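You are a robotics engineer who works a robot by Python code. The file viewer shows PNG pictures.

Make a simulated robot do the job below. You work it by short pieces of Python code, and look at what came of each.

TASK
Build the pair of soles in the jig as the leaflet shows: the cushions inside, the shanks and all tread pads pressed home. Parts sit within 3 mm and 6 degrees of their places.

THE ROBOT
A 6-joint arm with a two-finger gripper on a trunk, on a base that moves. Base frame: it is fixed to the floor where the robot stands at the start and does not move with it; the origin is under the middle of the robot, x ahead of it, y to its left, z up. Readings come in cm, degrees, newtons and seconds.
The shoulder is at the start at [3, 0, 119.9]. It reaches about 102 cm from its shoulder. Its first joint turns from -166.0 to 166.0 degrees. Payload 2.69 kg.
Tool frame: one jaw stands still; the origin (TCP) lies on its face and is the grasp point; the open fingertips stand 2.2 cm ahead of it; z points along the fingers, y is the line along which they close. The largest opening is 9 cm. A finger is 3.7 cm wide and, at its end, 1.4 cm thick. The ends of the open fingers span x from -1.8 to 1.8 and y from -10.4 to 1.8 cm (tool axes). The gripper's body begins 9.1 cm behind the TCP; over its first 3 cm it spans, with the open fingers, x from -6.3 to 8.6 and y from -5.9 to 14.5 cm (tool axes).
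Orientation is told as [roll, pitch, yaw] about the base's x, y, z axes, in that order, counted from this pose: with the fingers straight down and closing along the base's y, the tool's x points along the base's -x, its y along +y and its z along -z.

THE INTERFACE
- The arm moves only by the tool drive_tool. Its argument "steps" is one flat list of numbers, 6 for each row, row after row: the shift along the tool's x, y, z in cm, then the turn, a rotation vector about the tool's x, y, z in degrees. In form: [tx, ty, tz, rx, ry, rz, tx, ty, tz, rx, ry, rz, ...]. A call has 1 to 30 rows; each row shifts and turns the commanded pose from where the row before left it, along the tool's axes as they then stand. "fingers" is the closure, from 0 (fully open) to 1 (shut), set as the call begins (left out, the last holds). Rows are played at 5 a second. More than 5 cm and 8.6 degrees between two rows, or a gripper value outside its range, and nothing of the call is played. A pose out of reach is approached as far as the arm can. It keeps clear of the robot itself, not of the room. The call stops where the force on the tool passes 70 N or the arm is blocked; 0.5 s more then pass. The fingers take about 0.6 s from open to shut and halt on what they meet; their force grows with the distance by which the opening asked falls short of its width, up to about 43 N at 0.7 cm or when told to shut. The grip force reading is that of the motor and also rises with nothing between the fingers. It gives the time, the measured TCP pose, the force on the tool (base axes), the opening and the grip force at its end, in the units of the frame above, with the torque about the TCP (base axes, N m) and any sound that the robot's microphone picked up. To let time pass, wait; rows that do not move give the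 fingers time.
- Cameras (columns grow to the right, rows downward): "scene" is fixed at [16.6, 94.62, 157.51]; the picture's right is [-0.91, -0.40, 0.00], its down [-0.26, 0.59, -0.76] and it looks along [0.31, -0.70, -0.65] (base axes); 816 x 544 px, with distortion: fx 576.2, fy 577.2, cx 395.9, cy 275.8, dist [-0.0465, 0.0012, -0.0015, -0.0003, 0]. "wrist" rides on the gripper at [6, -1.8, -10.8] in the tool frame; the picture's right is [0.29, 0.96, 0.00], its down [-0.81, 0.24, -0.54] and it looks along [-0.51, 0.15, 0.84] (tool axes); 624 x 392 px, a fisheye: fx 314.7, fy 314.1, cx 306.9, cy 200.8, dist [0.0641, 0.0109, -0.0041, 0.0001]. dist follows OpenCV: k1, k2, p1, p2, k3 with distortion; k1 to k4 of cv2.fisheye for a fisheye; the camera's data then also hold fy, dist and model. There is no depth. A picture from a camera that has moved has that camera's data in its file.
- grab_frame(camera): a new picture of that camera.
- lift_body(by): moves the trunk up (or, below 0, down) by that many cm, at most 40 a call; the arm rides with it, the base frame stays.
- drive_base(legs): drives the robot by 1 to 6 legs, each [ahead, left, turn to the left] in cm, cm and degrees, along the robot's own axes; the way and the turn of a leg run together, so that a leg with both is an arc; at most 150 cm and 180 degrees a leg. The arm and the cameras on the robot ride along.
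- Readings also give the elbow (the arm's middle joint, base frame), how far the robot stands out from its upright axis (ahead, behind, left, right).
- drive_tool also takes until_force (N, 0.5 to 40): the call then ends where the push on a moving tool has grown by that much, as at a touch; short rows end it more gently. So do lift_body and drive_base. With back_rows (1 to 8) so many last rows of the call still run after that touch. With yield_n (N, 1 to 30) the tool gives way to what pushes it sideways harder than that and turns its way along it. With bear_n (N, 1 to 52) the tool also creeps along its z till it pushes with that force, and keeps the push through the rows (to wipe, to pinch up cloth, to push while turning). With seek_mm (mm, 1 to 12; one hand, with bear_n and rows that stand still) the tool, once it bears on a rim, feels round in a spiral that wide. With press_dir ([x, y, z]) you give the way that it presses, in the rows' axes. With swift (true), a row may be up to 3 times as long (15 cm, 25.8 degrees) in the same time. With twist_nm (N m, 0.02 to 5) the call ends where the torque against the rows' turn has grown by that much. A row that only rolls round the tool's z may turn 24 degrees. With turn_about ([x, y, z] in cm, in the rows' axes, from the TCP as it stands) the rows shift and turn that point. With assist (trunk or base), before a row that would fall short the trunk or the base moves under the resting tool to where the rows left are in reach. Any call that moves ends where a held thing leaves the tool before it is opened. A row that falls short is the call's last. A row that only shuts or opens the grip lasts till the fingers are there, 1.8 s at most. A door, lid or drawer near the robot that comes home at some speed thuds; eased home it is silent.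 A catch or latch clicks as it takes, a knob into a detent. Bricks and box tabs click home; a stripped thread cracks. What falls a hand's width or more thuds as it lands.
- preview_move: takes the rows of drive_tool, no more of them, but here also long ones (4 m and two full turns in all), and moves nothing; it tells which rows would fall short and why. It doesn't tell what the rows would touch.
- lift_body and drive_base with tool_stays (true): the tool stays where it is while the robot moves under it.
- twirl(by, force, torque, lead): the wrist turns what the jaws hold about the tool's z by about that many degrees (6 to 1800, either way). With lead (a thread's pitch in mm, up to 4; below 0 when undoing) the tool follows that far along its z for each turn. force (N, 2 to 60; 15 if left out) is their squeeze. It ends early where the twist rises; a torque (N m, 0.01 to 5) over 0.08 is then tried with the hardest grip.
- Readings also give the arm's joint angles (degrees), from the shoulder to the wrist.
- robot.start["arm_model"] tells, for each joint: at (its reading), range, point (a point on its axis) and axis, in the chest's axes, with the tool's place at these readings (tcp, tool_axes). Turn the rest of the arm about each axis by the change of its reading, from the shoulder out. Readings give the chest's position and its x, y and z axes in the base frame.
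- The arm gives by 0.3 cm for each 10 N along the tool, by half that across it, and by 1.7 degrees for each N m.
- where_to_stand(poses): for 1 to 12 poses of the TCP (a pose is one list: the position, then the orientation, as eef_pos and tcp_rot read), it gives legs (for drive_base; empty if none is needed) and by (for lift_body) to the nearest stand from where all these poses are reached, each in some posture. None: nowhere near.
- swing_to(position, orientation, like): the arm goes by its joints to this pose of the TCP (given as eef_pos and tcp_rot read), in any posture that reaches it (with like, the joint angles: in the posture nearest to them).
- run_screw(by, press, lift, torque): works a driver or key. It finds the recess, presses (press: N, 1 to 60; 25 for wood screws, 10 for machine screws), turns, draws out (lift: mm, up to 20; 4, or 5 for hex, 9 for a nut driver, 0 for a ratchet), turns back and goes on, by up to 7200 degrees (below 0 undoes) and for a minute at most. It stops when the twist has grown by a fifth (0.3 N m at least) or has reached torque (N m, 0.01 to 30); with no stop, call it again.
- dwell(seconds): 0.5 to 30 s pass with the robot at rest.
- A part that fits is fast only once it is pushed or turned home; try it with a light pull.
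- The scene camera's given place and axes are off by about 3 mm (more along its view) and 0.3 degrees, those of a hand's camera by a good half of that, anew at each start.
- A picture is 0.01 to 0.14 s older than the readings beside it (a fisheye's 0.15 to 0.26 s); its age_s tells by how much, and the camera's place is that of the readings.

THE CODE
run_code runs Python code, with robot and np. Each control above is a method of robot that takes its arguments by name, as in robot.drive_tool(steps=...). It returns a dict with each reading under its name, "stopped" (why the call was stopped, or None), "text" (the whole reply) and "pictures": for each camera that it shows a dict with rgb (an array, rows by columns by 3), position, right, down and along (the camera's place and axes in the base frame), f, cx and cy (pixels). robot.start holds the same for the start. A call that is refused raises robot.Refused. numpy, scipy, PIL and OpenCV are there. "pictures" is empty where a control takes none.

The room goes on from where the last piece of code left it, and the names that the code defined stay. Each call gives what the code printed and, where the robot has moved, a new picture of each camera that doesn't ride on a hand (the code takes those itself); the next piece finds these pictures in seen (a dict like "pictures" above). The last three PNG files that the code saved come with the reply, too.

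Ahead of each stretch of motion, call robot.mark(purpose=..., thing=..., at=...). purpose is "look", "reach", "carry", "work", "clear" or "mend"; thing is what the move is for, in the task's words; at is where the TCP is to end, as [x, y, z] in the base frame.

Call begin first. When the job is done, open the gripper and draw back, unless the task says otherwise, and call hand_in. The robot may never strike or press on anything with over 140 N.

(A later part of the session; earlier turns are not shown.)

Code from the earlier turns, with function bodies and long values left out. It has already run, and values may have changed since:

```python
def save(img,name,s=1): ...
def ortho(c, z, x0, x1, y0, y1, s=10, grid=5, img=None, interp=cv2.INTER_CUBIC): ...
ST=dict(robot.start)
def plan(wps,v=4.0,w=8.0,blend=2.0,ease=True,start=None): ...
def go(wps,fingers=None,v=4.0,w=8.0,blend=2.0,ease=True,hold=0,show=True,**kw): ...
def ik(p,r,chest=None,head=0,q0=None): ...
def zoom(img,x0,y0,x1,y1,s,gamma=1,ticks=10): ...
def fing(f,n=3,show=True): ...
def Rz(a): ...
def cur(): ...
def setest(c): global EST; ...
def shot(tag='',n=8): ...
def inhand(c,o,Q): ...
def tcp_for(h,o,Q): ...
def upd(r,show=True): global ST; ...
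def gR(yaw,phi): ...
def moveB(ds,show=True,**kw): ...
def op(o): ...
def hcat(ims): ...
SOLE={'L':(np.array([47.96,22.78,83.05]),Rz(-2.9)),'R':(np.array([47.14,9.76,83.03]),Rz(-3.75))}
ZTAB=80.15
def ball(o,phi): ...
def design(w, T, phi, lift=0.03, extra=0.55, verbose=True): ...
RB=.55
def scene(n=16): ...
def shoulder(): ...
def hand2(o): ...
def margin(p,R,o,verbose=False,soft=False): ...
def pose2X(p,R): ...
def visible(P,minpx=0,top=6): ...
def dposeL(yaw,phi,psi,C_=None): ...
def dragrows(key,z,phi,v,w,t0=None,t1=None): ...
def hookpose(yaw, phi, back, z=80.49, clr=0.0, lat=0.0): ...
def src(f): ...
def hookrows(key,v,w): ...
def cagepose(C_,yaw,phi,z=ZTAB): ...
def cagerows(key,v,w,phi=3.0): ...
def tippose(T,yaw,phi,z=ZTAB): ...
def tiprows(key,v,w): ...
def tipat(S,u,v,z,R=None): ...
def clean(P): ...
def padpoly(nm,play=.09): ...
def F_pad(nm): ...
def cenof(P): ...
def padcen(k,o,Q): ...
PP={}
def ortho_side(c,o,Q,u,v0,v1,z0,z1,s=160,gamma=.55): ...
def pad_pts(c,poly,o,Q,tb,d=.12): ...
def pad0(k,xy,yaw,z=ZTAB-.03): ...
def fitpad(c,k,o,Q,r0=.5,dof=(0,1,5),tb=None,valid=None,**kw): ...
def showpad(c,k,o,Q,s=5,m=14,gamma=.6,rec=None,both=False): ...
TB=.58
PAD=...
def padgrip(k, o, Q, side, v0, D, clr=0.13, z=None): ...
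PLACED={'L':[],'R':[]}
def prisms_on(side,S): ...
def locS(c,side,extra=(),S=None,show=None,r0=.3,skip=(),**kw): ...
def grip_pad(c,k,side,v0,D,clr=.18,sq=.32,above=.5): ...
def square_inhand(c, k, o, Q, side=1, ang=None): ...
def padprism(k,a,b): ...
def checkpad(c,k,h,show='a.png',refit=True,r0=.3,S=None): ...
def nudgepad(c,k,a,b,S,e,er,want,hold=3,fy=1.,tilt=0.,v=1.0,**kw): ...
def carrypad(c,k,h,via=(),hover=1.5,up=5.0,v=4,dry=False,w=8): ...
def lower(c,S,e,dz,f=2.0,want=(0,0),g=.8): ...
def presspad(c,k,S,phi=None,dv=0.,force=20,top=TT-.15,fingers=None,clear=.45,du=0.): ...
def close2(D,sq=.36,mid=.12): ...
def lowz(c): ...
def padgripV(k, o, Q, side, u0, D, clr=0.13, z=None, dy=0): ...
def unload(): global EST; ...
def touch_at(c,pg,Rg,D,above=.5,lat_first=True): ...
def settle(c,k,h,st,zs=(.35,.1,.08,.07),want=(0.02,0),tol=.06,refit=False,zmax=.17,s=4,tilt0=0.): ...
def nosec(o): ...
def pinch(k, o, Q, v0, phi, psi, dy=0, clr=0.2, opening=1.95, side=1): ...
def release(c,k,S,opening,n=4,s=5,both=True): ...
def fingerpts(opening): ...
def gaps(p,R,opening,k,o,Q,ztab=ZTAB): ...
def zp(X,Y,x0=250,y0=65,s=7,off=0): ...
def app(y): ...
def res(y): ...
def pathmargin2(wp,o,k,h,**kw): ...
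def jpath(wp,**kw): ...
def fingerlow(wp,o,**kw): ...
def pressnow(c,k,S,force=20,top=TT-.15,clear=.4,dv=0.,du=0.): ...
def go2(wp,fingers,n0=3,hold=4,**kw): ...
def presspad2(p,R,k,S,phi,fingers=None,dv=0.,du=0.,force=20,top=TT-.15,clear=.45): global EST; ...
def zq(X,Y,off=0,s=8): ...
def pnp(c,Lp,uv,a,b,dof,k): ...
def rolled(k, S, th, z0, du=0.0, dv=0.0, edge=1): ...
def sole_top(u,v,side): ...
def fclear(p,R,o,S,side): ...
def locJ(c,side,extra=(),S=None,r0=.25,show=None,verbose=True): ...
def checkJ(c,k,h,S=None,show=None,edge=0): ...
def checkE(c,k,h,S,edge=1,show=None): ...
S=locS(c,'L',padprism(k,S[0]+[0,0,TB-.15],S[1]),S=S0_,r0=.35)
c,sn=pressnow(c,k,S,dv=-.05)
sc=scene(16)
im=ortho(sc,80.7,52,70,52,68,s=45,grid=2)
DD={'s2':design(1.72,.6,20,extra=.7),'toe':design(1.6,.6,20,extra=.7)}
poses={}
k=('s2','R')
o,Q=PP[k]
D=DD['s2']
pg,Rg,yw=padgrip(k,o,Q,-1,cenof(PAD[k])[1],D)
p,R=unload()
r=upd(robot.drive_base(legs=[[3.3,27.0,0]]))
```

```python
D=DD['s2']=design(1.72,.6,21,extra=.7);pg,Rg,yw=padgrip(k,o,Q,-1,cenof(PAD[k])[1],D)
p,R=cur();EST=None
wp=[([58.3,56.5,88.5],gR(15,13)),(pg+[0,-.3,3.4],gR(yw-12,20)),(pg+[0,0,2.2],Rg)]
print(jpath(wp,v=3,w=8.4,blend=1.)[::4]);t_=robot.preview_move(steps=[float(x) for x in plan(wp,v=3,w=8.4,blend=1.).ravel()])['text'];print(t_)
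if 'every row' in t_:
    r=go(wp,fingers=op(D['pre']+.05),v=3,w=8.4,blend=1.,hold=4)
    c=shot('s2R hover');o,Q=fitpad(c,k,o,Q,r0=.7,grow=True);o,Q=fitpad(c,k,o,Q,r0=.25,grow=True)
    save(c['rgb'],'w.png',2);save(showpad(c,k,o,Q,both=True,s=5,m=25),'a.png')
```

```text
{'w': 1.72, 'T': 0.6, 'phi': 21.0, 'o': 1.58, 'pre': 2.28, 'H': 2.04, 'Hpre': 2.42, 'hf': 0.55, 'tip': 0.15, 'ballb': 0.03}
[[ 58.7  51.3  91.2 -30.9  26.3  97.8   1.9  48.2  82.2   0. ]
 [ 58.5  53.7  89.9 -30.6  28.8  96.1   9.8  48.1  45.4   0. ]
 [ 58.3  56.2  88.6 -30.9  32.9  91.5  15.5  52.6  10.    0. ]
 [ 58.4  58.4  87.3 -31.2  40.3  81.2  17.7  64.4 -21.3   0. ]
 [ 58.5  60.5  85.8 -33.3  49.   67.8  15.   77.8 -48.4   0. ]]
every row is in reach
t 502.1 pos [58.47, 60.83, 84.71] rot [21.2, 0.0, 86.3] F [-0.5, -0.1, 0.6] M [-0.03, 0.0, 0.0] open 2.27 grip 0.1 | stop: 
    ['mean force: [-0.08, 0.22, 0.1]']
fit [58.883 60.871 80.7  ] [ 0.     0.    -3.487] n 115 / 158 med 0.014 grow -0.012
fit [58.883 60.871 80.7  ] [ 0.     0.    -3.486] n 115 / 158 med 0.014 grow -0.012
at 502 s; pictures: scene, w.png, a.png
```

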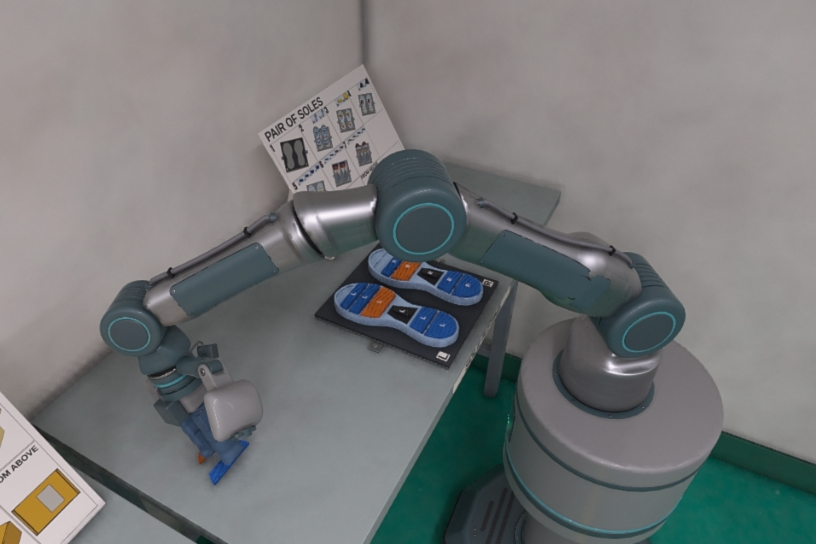

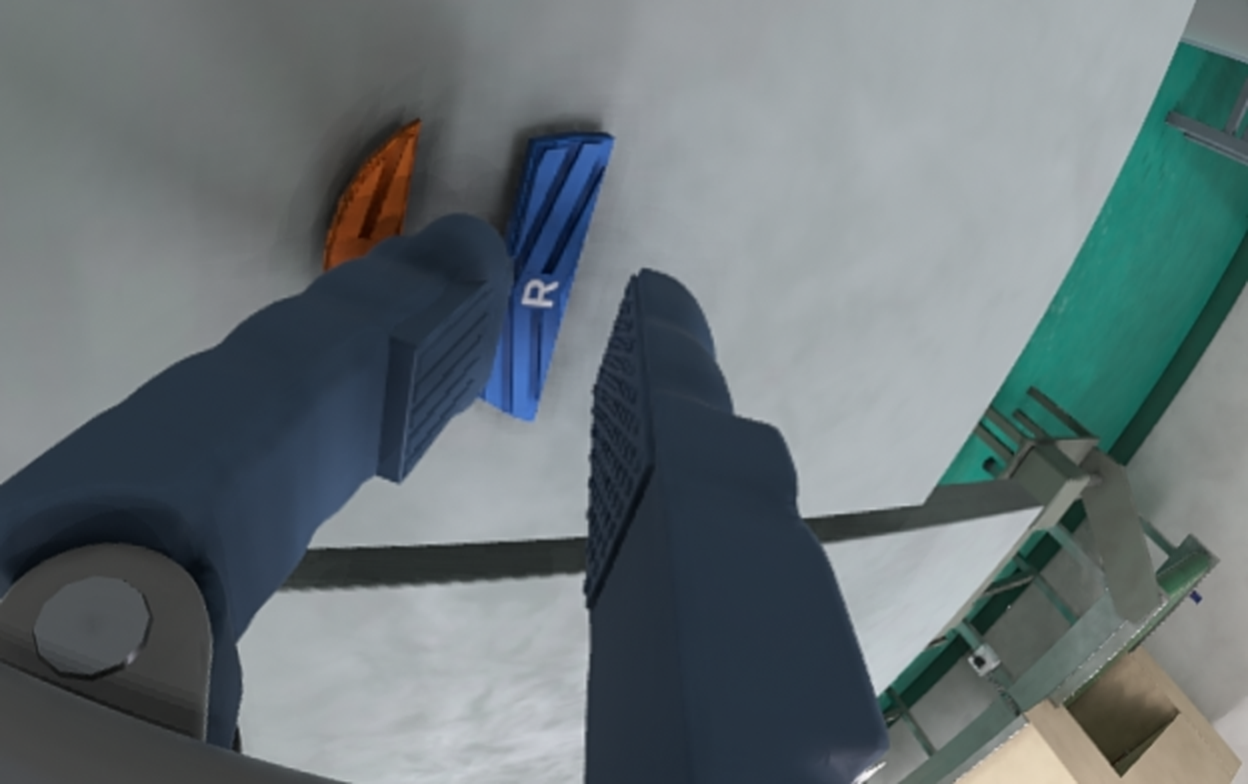

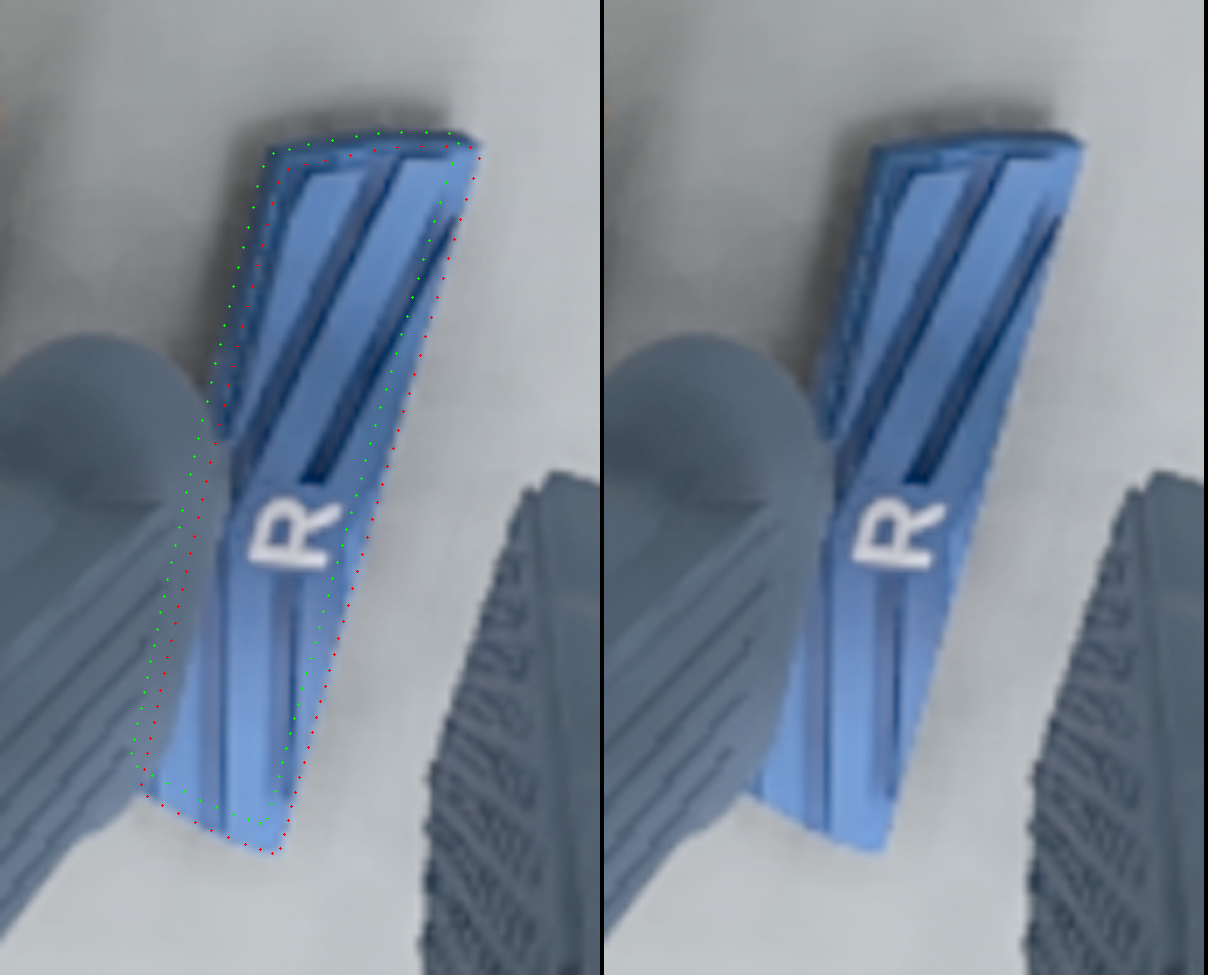

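```python
pg,Rg,yw=padgrip(k,o,Q,-1,cenof(PAD[k])[1]-.1,D,clr=.15)
P,lab,ks=hand2(2.28);W=pg+P@Rg.T;m=(W[:,2]<ZTAB+.95);L=(W[m]-o)@Q;print('low parts reach u',L[:,0].max()-PAD[k][:,0].max(),gaps(pg,Rg,2.28,k,o,Q) if False else '')
kt=('toe','L');at_,bt_=fitpad(c,kt,*PP[kt],r0=.5,grow=True);print('toe heel edge at',((at_+bt_@[10.57,0,0]-o)@Q)[0]-PAD[k][:,0].max())
zt=touch_at(c,pg,Rg,D)
c=shot('s2R down');o,Q=fitpad(c,k,o,Q,r0=.3,grow=True);print(lowz(c))
def gaps2(p,R,opening,k,o,Q,side,ztab=ZTAB):
    out=[];us=(PAD[k][:,0].max(),PAD[k][:,0].min())
    for P,sg,u in zip(fingerpts(opening),(side,-side),us if side>0 else us[::-1]):
        W=p+P@R.T;L=(W-o)@Q;hgt=W[:,2]-ztab;m=hgt<.85;g=sg*(L[:,0]-u)+np.where(hgt>.58,.15,0)
        i=np.flatnonzero(m)[g[m].argmin()] if m.any() else 0
        out+=[g[i] if m.any() else 9,L[i,1],hgt.min()]
    return np.round(out,2)
print(gaps2(c['p'],c['R'],ST['opening'],k,o,Q,-1))
save(showpad(c,k,o,Q,both=True,s=5,m=30),'a.png')
```

```text
low parts reach u 3.040543739108161 
fit [62.996 60.173 80.7  ] [ 0.     0.    -3.758] n 57 / 112 med 0.009 grow -0.023
toe heel edge at 2.5362236319825833
t 503.9 pos [58.44, 60.83, 82.95] rot [20.7, -0.1, 86.7] F [-1.4, -0.7, 1.7] M [0.0, -0.08, 0.0] open 2.27 grip 0.1 | stop: stopped in row 6: the force on the tool changed by as much as was aske
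   touch at 80.53
fit [58.866 60.887 80.7  ] [ 0.     0.    -3.544] n 120 / 158 med 0.016 grow -0.008
80.51820857882937
[9.   1.84 0.87 0.65 1.25 0.31]
at 504 s; pictures: scene, a.png
```

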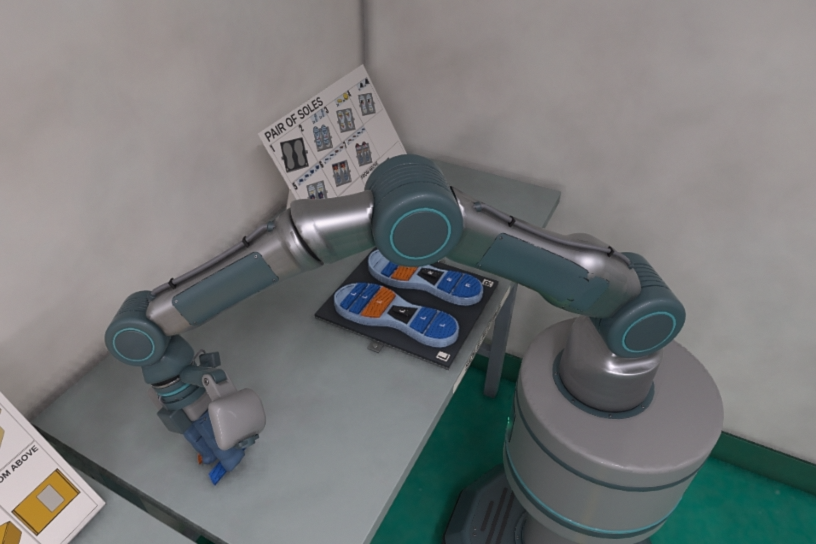

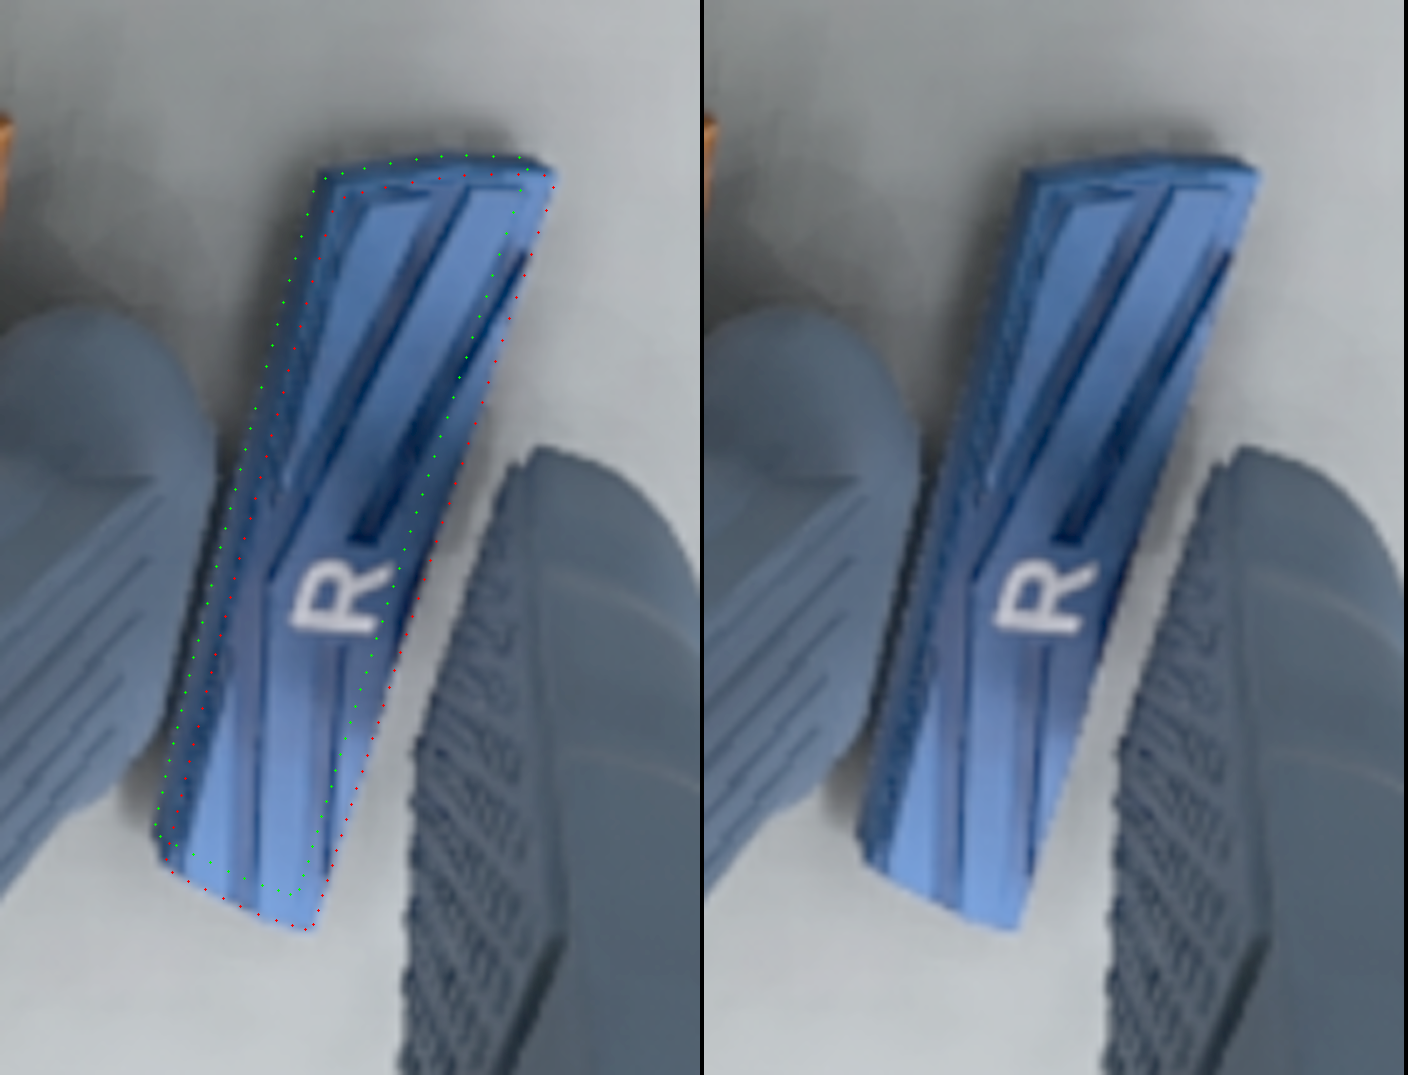

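```python
at_,bt_=fitpad(c,kt,at_,bt_,r0=.3,grow=True)
def toeclear(p,R,op_):
    P,lab,ks=hand2(op_);W=p+P@R.T;L=(W-at_)@bt_;u=L[:,0]-10.57;hgt=W[:,2]-80.14
    top=np.where(u>.15,.82,np.where(u>0,.58,-9));m=(u>0)&(u<1.7)&(np.abs(L[:,1])<3)
    return (hgt-top)[m].min().round(2)
print('now',toeclear(c['p'],c['R'],2.27))
for opn in (2.27,1.95,1.8,1.58):
    for du in (0,-.2,-.4):
        for ph in (21,):
            p_=c['p']+Q@[du,0,0];p_[2]=80.15+ball(opn,ph)[1]+RB;print(opn,du,toeclear(p_,c['R'],opn),gaps2(p_,c['R'],opn,k,o,Q,-1))
save(zoom(c['rgb'],130,40,370,260,5,.6),'a.png')
```

```text
fit [63.019 60.213 80.7  ] [ 0.     0.    -3.633] n 45 / 112 med 0.009 grow -0.016
now -0.23
2.27 0 -0.58 [ 0.22 -1.42  0.52  0.48  1.25 -0.05]
2.27 -0.2 -0.34 [ 0.42 -1.42  0.52  0.28  1.25 -0.05]
2.27 -0.4 -0.12 [ 0.62 -1.42  0.52  0.08  1.25 -0.05]
1.95 0 -0.22 [ 0.15 -1.45  0.34  0.21  1.25 -0.05]
1.95 -0.2 0.08 [ 0.35 -1.45  0.34  0.01  1.25 -0.05]
1.95 -0.4 0.35 [ 0.55 -1.45  0.34 -0.19  1.25 -0.05]
1.8 0 -0.03 [ 0.12 -1.47  0.25  0.08  1.25 -0.05]
1.8 -0.2 0.06 [ 0.32 -1.47  0.25 -0.12  1.25 -0.05]
1.8 -0.4 0.34 [ 0.52 -1.47  0.25 -0.32  1.25 -0.05]
1.58 0 -0.0 [ 0.08 -1.49  0.11 -0.1   1.25 -0.05]
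1.58 -0.2 0.27 [ 0.28 -1.49  0.11 -0.3   1.25 -0.05]
1.58 -0.4 0.43 [ 0.48 -1.49  0.11 -0.5   1.25 -0.05]
at 504 s; pictures: a.png
```

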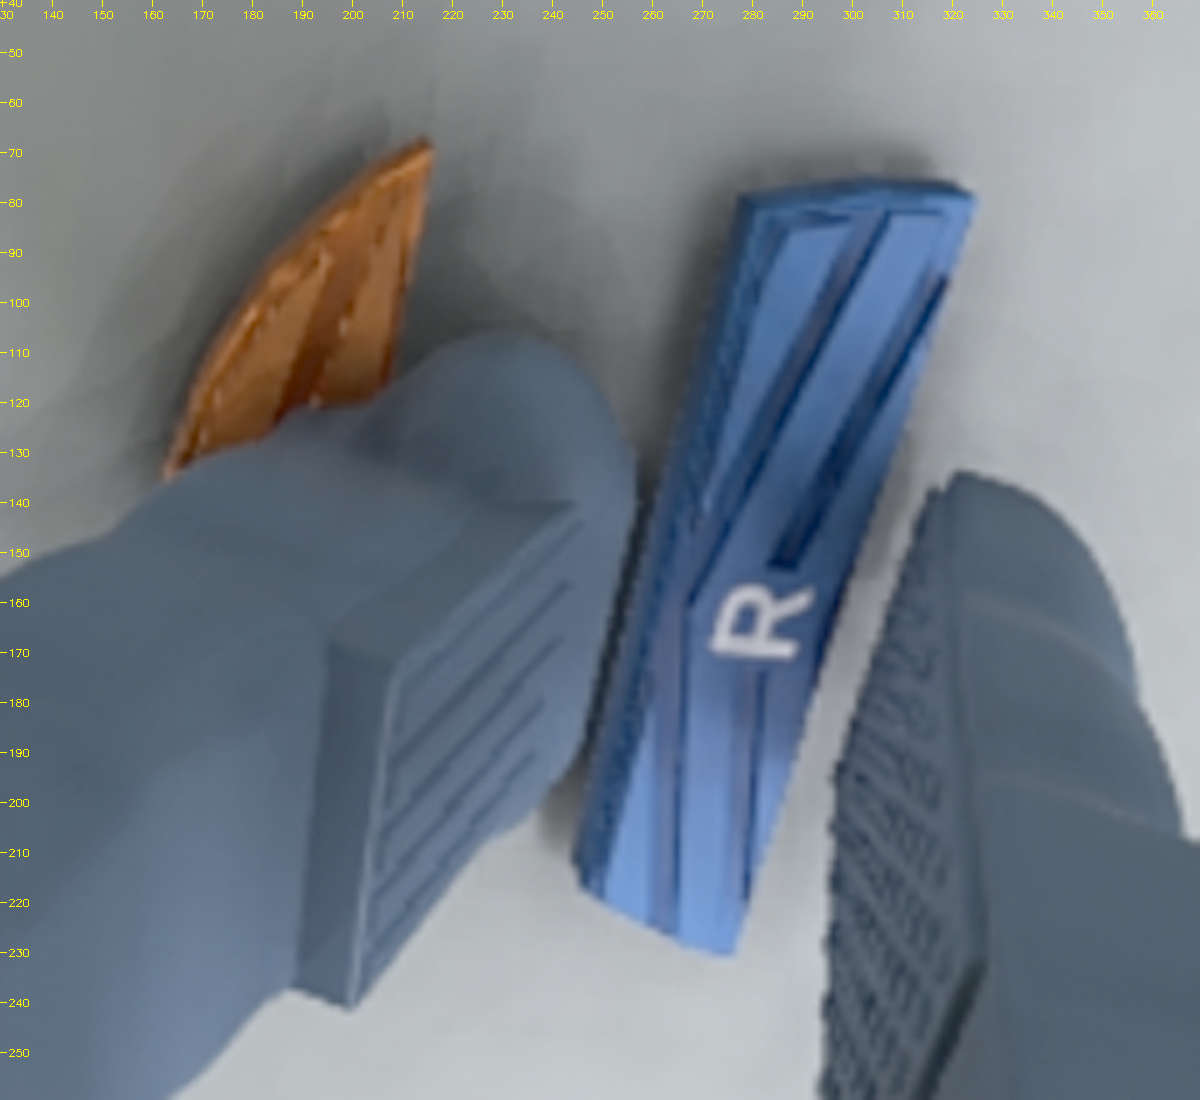

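```python
robot.mark(purpose='mend',thing='R second strip tread pad',at=[58.3,60.8,82.35])
setest(c);d=Q@[-.1,0,0]
r=moveB([(d[0],d[1],0.02),(0,0,-.1),(0,0,-.14)]+[(0,0,-.1)]*6,until_force=2.0,fingers=op(1.9))
c=shot('s2R down2');o,Q=fitpad(c,k,o,Q,r0=.3,grow=True);print(lowz(c),gaps2(c['p'],c['R'],ST['opening'],k,o,Q,-1))
save(showpad(c,k,o,Q,both=True,s=5,m=30),'a.png')
```

```text
t 506.3 pos [58.41, 60.96, 82.44] rot [20.7, 0.0, 86.7] F [-0.1, 0.5, 1.3] M [0.02, -0.04, 0.05] open 1.87 grip 0.0 | stop: stopped in row 9: the force on the tool changed by as much as was aske
fit [58.804 60.919 80.7  ] [ 0.     0.    -3.558] n 84 / 158 med 0.015 grow 0.004
80.2448847273258 [ 0.25 -1.36  0.37  0.11  1.33  0.03]
at 506 s; pictures: scene, a.png
```

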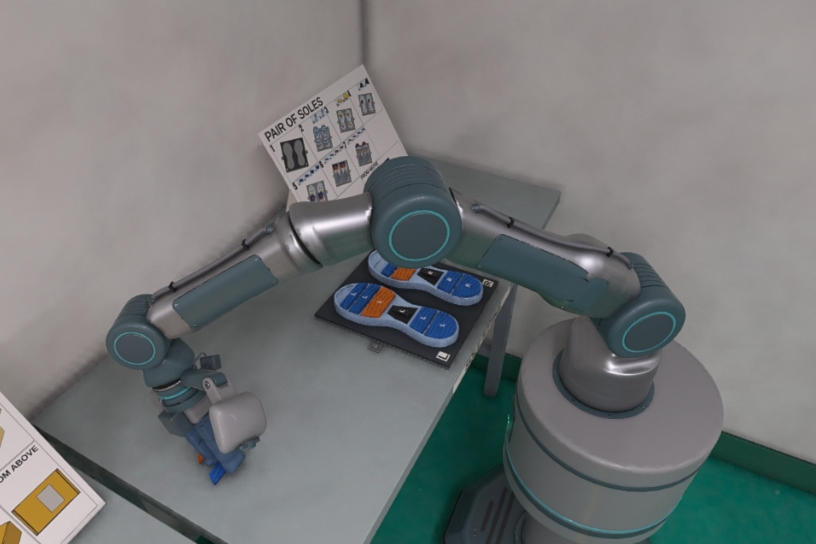

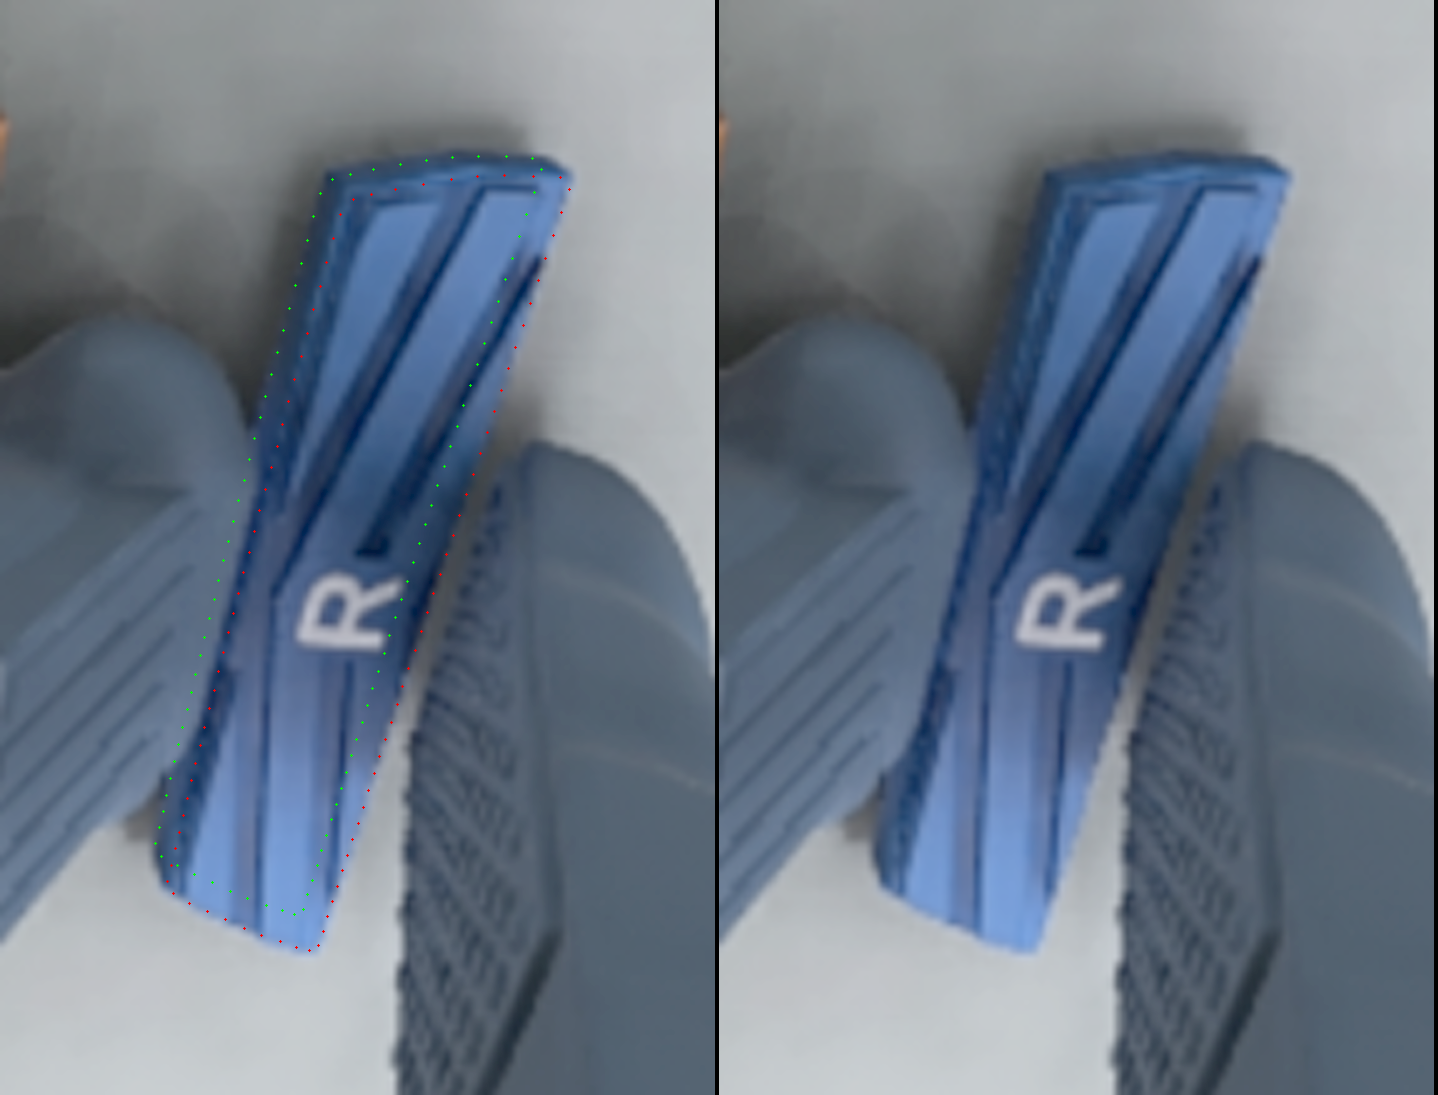

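```python
robot.mark(purpose='reach',thing='R second strip tread pad',at=[58.4,60.9,82.25])
setest(c);moveB([(0,0,-.17)])
r=fing(op(1.58-.36),4)
c=shot('s2R grip',16);print(lowz(c),pose2X(c['p'],c['R']))
oi=o+Q@[-.22,0,0]
o1,Q1=fitpad(c,k,oi,Q,r0=.2,grow=True);o2,Q2=square_inhand(c,k,o1,Q1,-1);print(gaps2(c['p'],c['R'],ST['opening'],k,o2,Q2,-1))
save(showpad(c,k,o2,Q2,both=True,s=5,m=30),'a.png')
```

```text
t 506.7 pos [58.42, 60.92, 82.41] rot [20.6, -0.1, 86.7] F [2.6, 0.9, 5.4] M [0.02, -0.15, 0.04] open 1.87 grip 0.0 | stop: 
t 508.1 pos [58.51, 60.98, 82.36] rot [21.0, 0.1, 86.7] F [-0.7, -1.2, 4.2] M [0.0, 0.07, -0.01] open 1.55 grip 19.5 | stop: 
    ['mean force: [0.35, -0.61, 3.81]']
80.3347862222617 [58.451 60.905 82.327 86.737 20.888 -0.159]
fit [58.785 60.929 80.7  ] [ 0.     0.    -3.312] n 77 / 158 med 0.015 grow 0.006
fit [58.782 60.932 80.7  ] [ 0.     0.    -3.263] n 77 / 158 med 0.014 grow 0.0
[ 0.11 -1.43  0.28 -0.01  1.26  0.12]
at 508 s; pictures: scene, a.png
```

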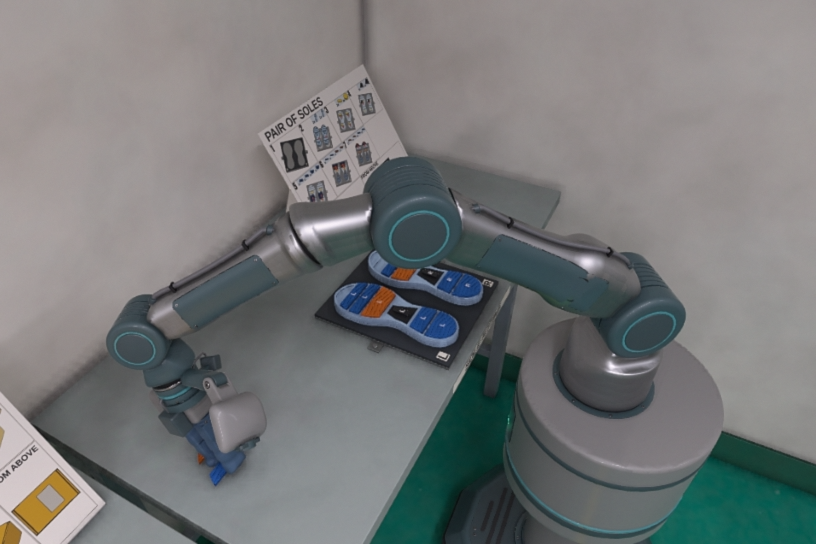

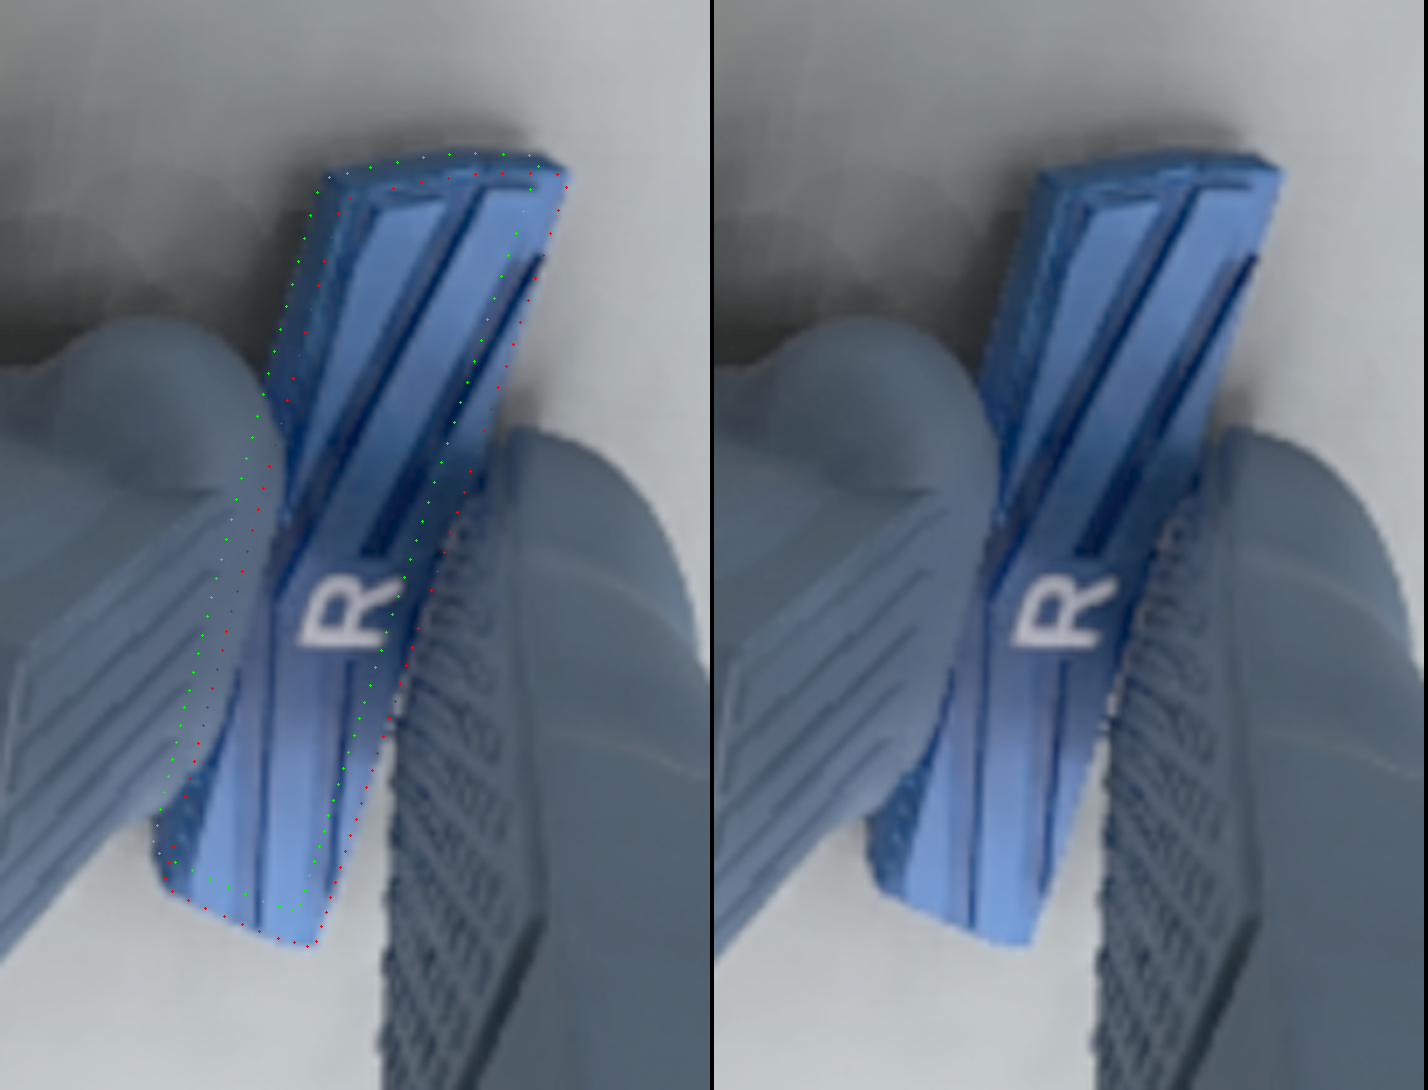

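```python
h=inhand(c,o2,Q2);cg=c;p0,R0_=unload();S=SOLE['R']
pT,RT=tcp_for(h,S[0]+[0,0,TB+1.6],S[1])
wp=[(p0+[0,0,2.2],R0_),(p0+[-.5,-8,6.5],R0_),(pT+[0,9,3.2],RT),(pT+[0,0,1.2],RT),(pT,RT)]
print(pathmargin2(wp,1.55,k,h,v=3.8,blend=1.2))
rows=plan(wp,v=3.8,blend=1.2);t_=robot.preview_move(steps=[float(x) for x in rows.ravel()])['text'];print(t_)
def carrygo(rows,n0=2,omin=None):
    o0=ST['opening']
    r=upd(robot.drive_tool(steps=[float(x) for x in rows[:n0].ravel()]))
    if r['opening']>o0-.13 and not r['stopped']:
        r=upd(robot.drive_tool(steps=[float(x) for x in np.vstack([rows[n0:],np.zeros((4,6))]).ravel()]));return True
    return False
if 'every row' in t_:
    robot.mark(purpose='carry',thing='R second strip tread pad',at=[float(x) for x in (pT-[0,0,1.6]).round(1)])
    rows=np.vstack([plan([(p0+[0,0,1.2],R0_)],v=1.,ease=False),plan(wp,v=3.8,blend=1.2,start=(p0+[0,0,1.2],R0_))])
    ok=carrygo(rows)
    c=shot('s2R over',16)
    save(hcat([zoom(cg['rgb'],235,65,345,245,5,.6,0),zoom(c['rgb'],235,65,345,245,5,.6,0)]),'b.png')
    if ok:
        st=checkpad(c,k,h,show='w.png',refit=False,r0=.5);save(showpad(c,k,st[0],st[1],both=True,m=25,rec=st[2],s=5),'a.png')
```

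```text
[[ 5.4  6.   7.1  8.1  9.   9.   9.   9.   9.   9.   9.   9.   9.   9.   8.7  8.   7.5]
 [33.  33.1 33.1 33.1 33.1 32.  28.7 25.5 22.5 19.6 17.  14.8 13.3 12.3 11.7 11.1 10.7]
 [81.2 83.3 85.  86.4 86.7 86.8 86.9 87.1 87.2 87.4 87.5 87.6 87.8 87.3 86.5 85.6 84.6]]
every row is in reach
t 509.0 pos [58.4, 60.9, 83.49] rot [20.9, 0.2, 86.7] F [0.0, 0.3, 0.2] M [-0.02, 0.01, -0.02] open 1.55 grip 20.4 | stop: 
t 513.8 pos [55.59, 9.44, 86.58] rot [21.0, -0.1, 86.0] F [-0.6, 1.0, -0.7] M [0.02, 0.0, -0.03] open 1.55 grip 19.5 | stop: 
    ['mean force: [-0.16, 0.01, -0.02]']
fit [47.223 10.052 82.902] [ 0.011  0.015 -3.642] n 60 / 375 med 0.015 grow 0.0
   bottom centre - place [-0.504 -0.214  1.444] turn [ 0.212  0.048 -0.379]
at 514 s; pictures: scene, b.png, w.png, a.png
```

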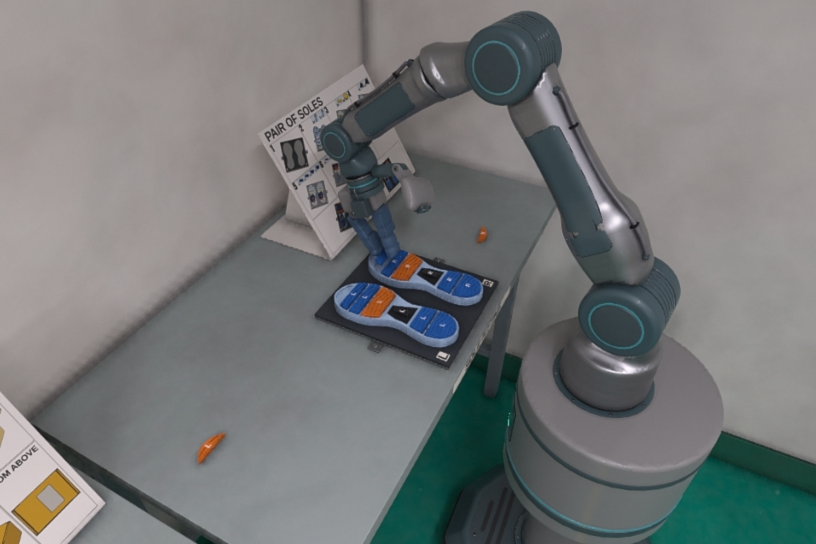

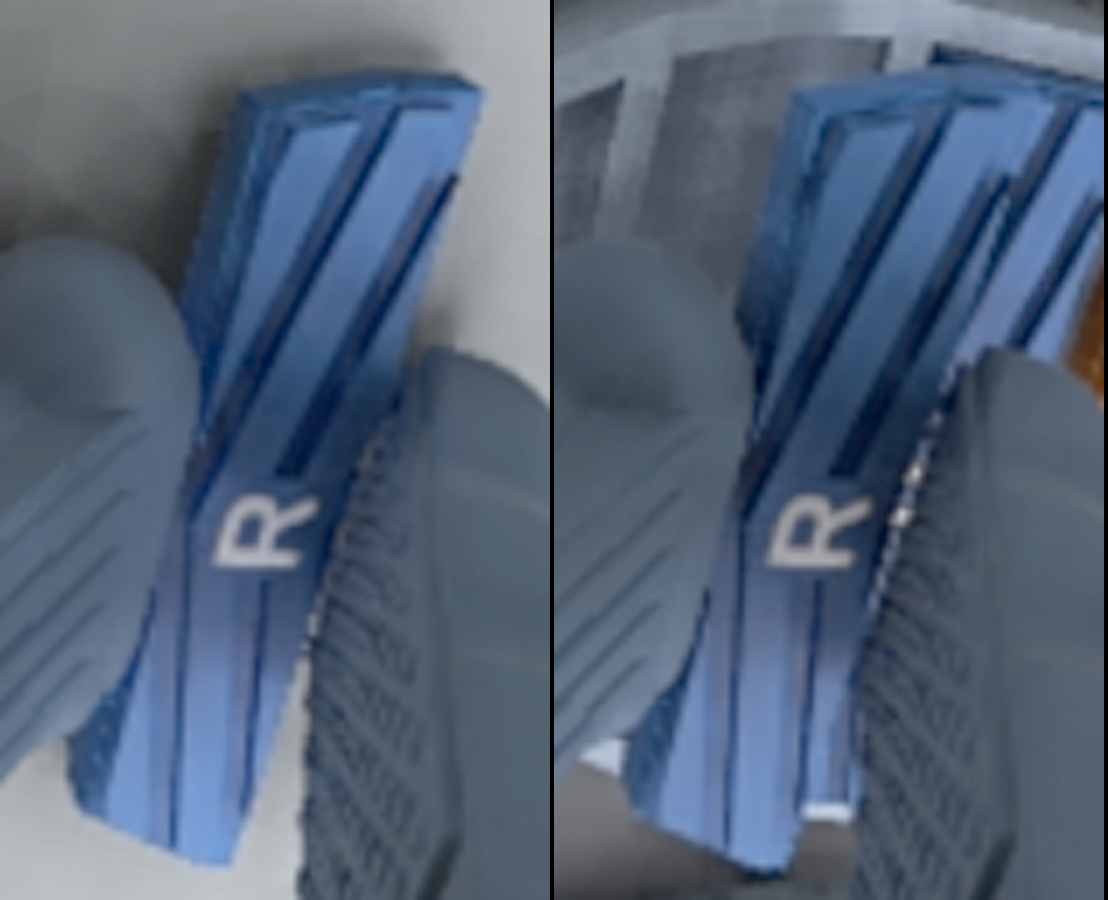

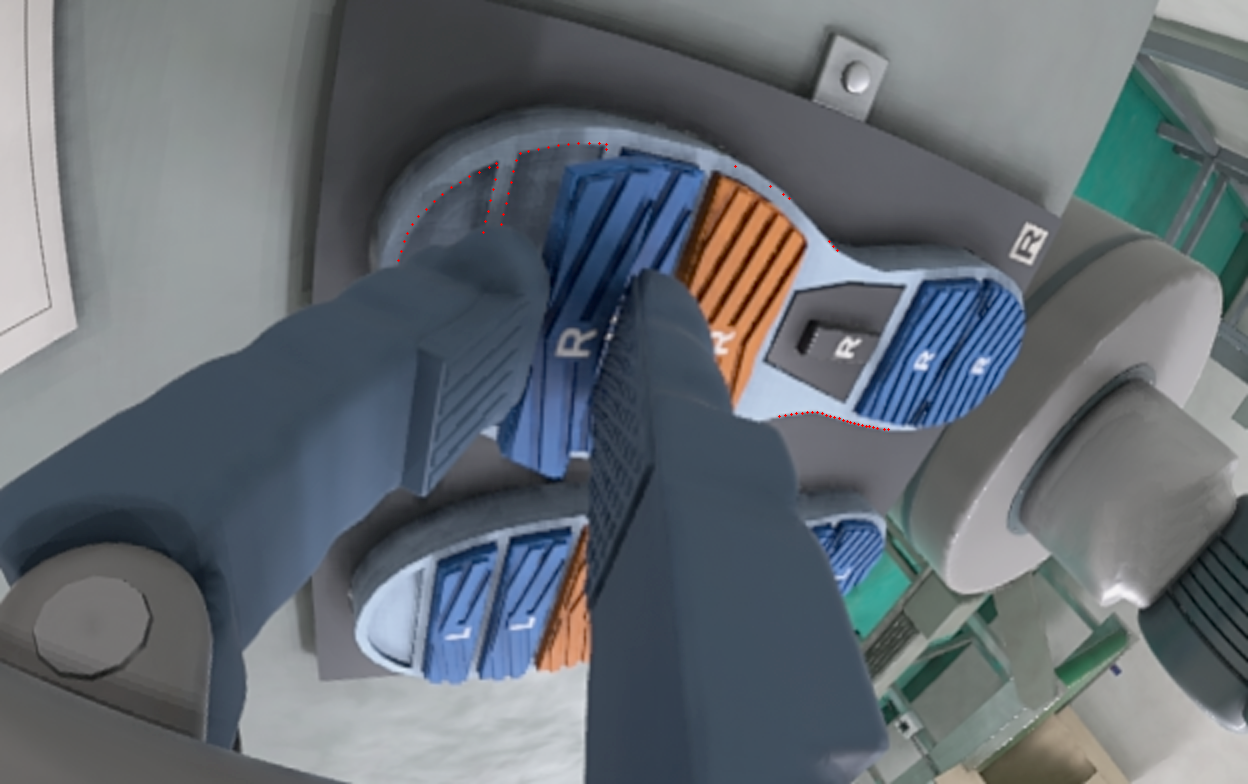

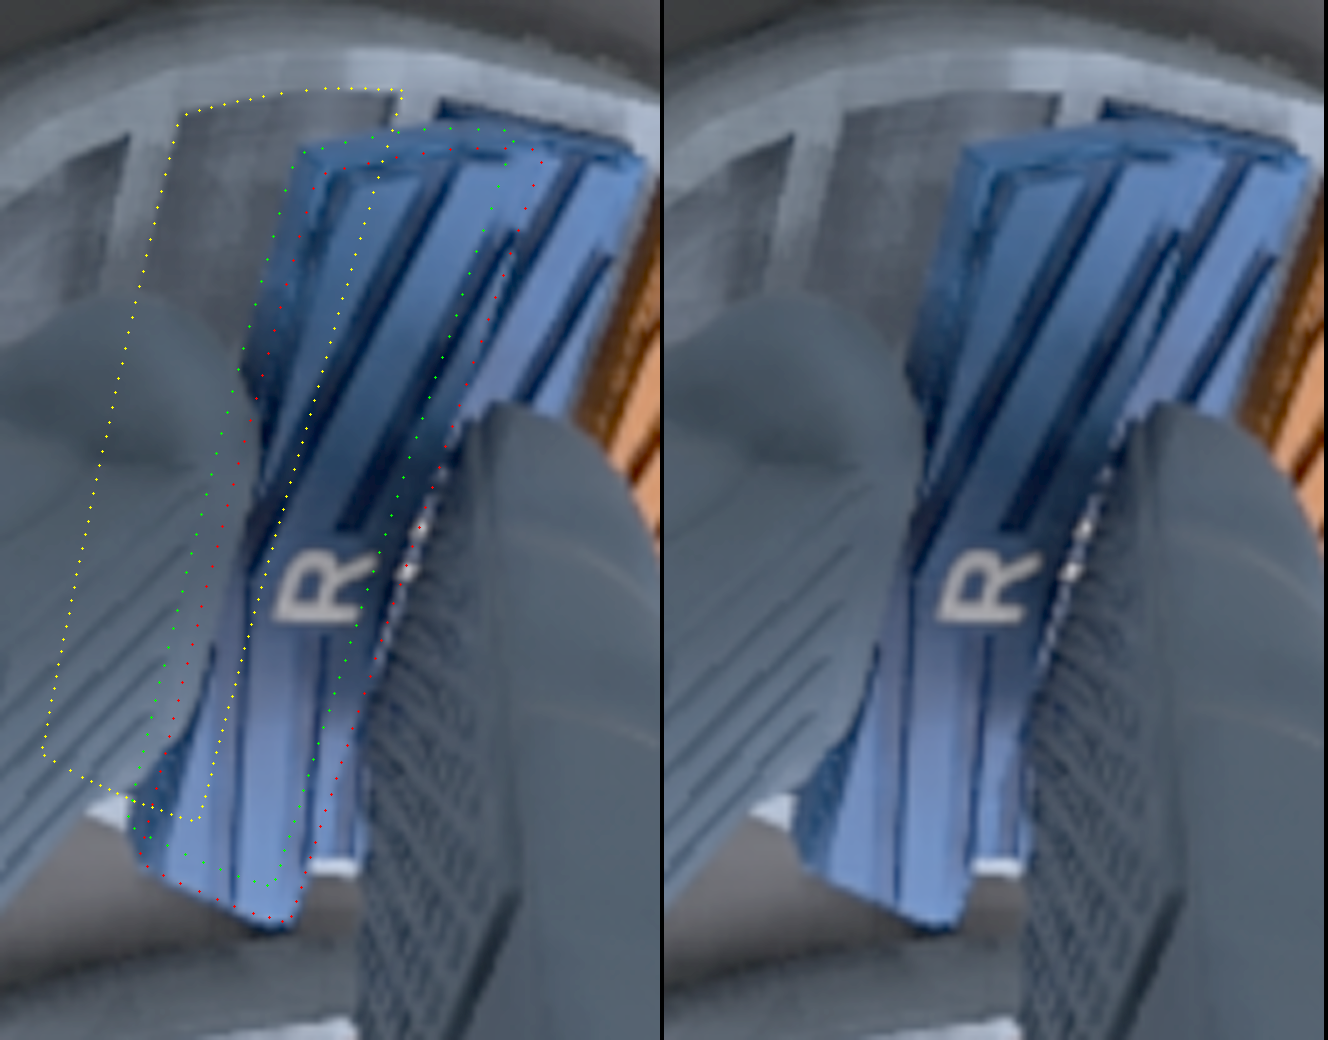

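```python
a,b,S,e,er=st
r=nudgepad(c,k,a,b,S,e,er,(0.03,0.0,.5),fy=.8,tilt=0.,v=.7)
c=shot('s2R low',16);a,b,S,e,er=checkpad(c,k,h,show='w.png',refit=False,S=S)
save(showpad(c,k,a,b,both=True,m=22,rec=S,s=5),'a.png');print(fclear(c['p'],c['R'],1.55,S,'R'))
```

```text
t 514.9 pos [56.05, 9.54, 85.77] rot [21.0, -0.1, 86.0] F [0.4, 0.2, 0.2] M [-0.04, 0.0, 0.0] open 1.55 grip 20.2 | stop: 
    ['mean force: [0.16, -0.13, -0.22]']
fit [47.167  9.777 83.058] [ 0.019 -0.034 -3.641] n 66 / 375 med 0.018 grow 0.0
   bottom centre - place [0.031 0.174 0.497] turn [ 0.233  0.081 -0.36 ]
[0.81 0.64]
at 515 s; pictures: scene, w.png, a.png
```

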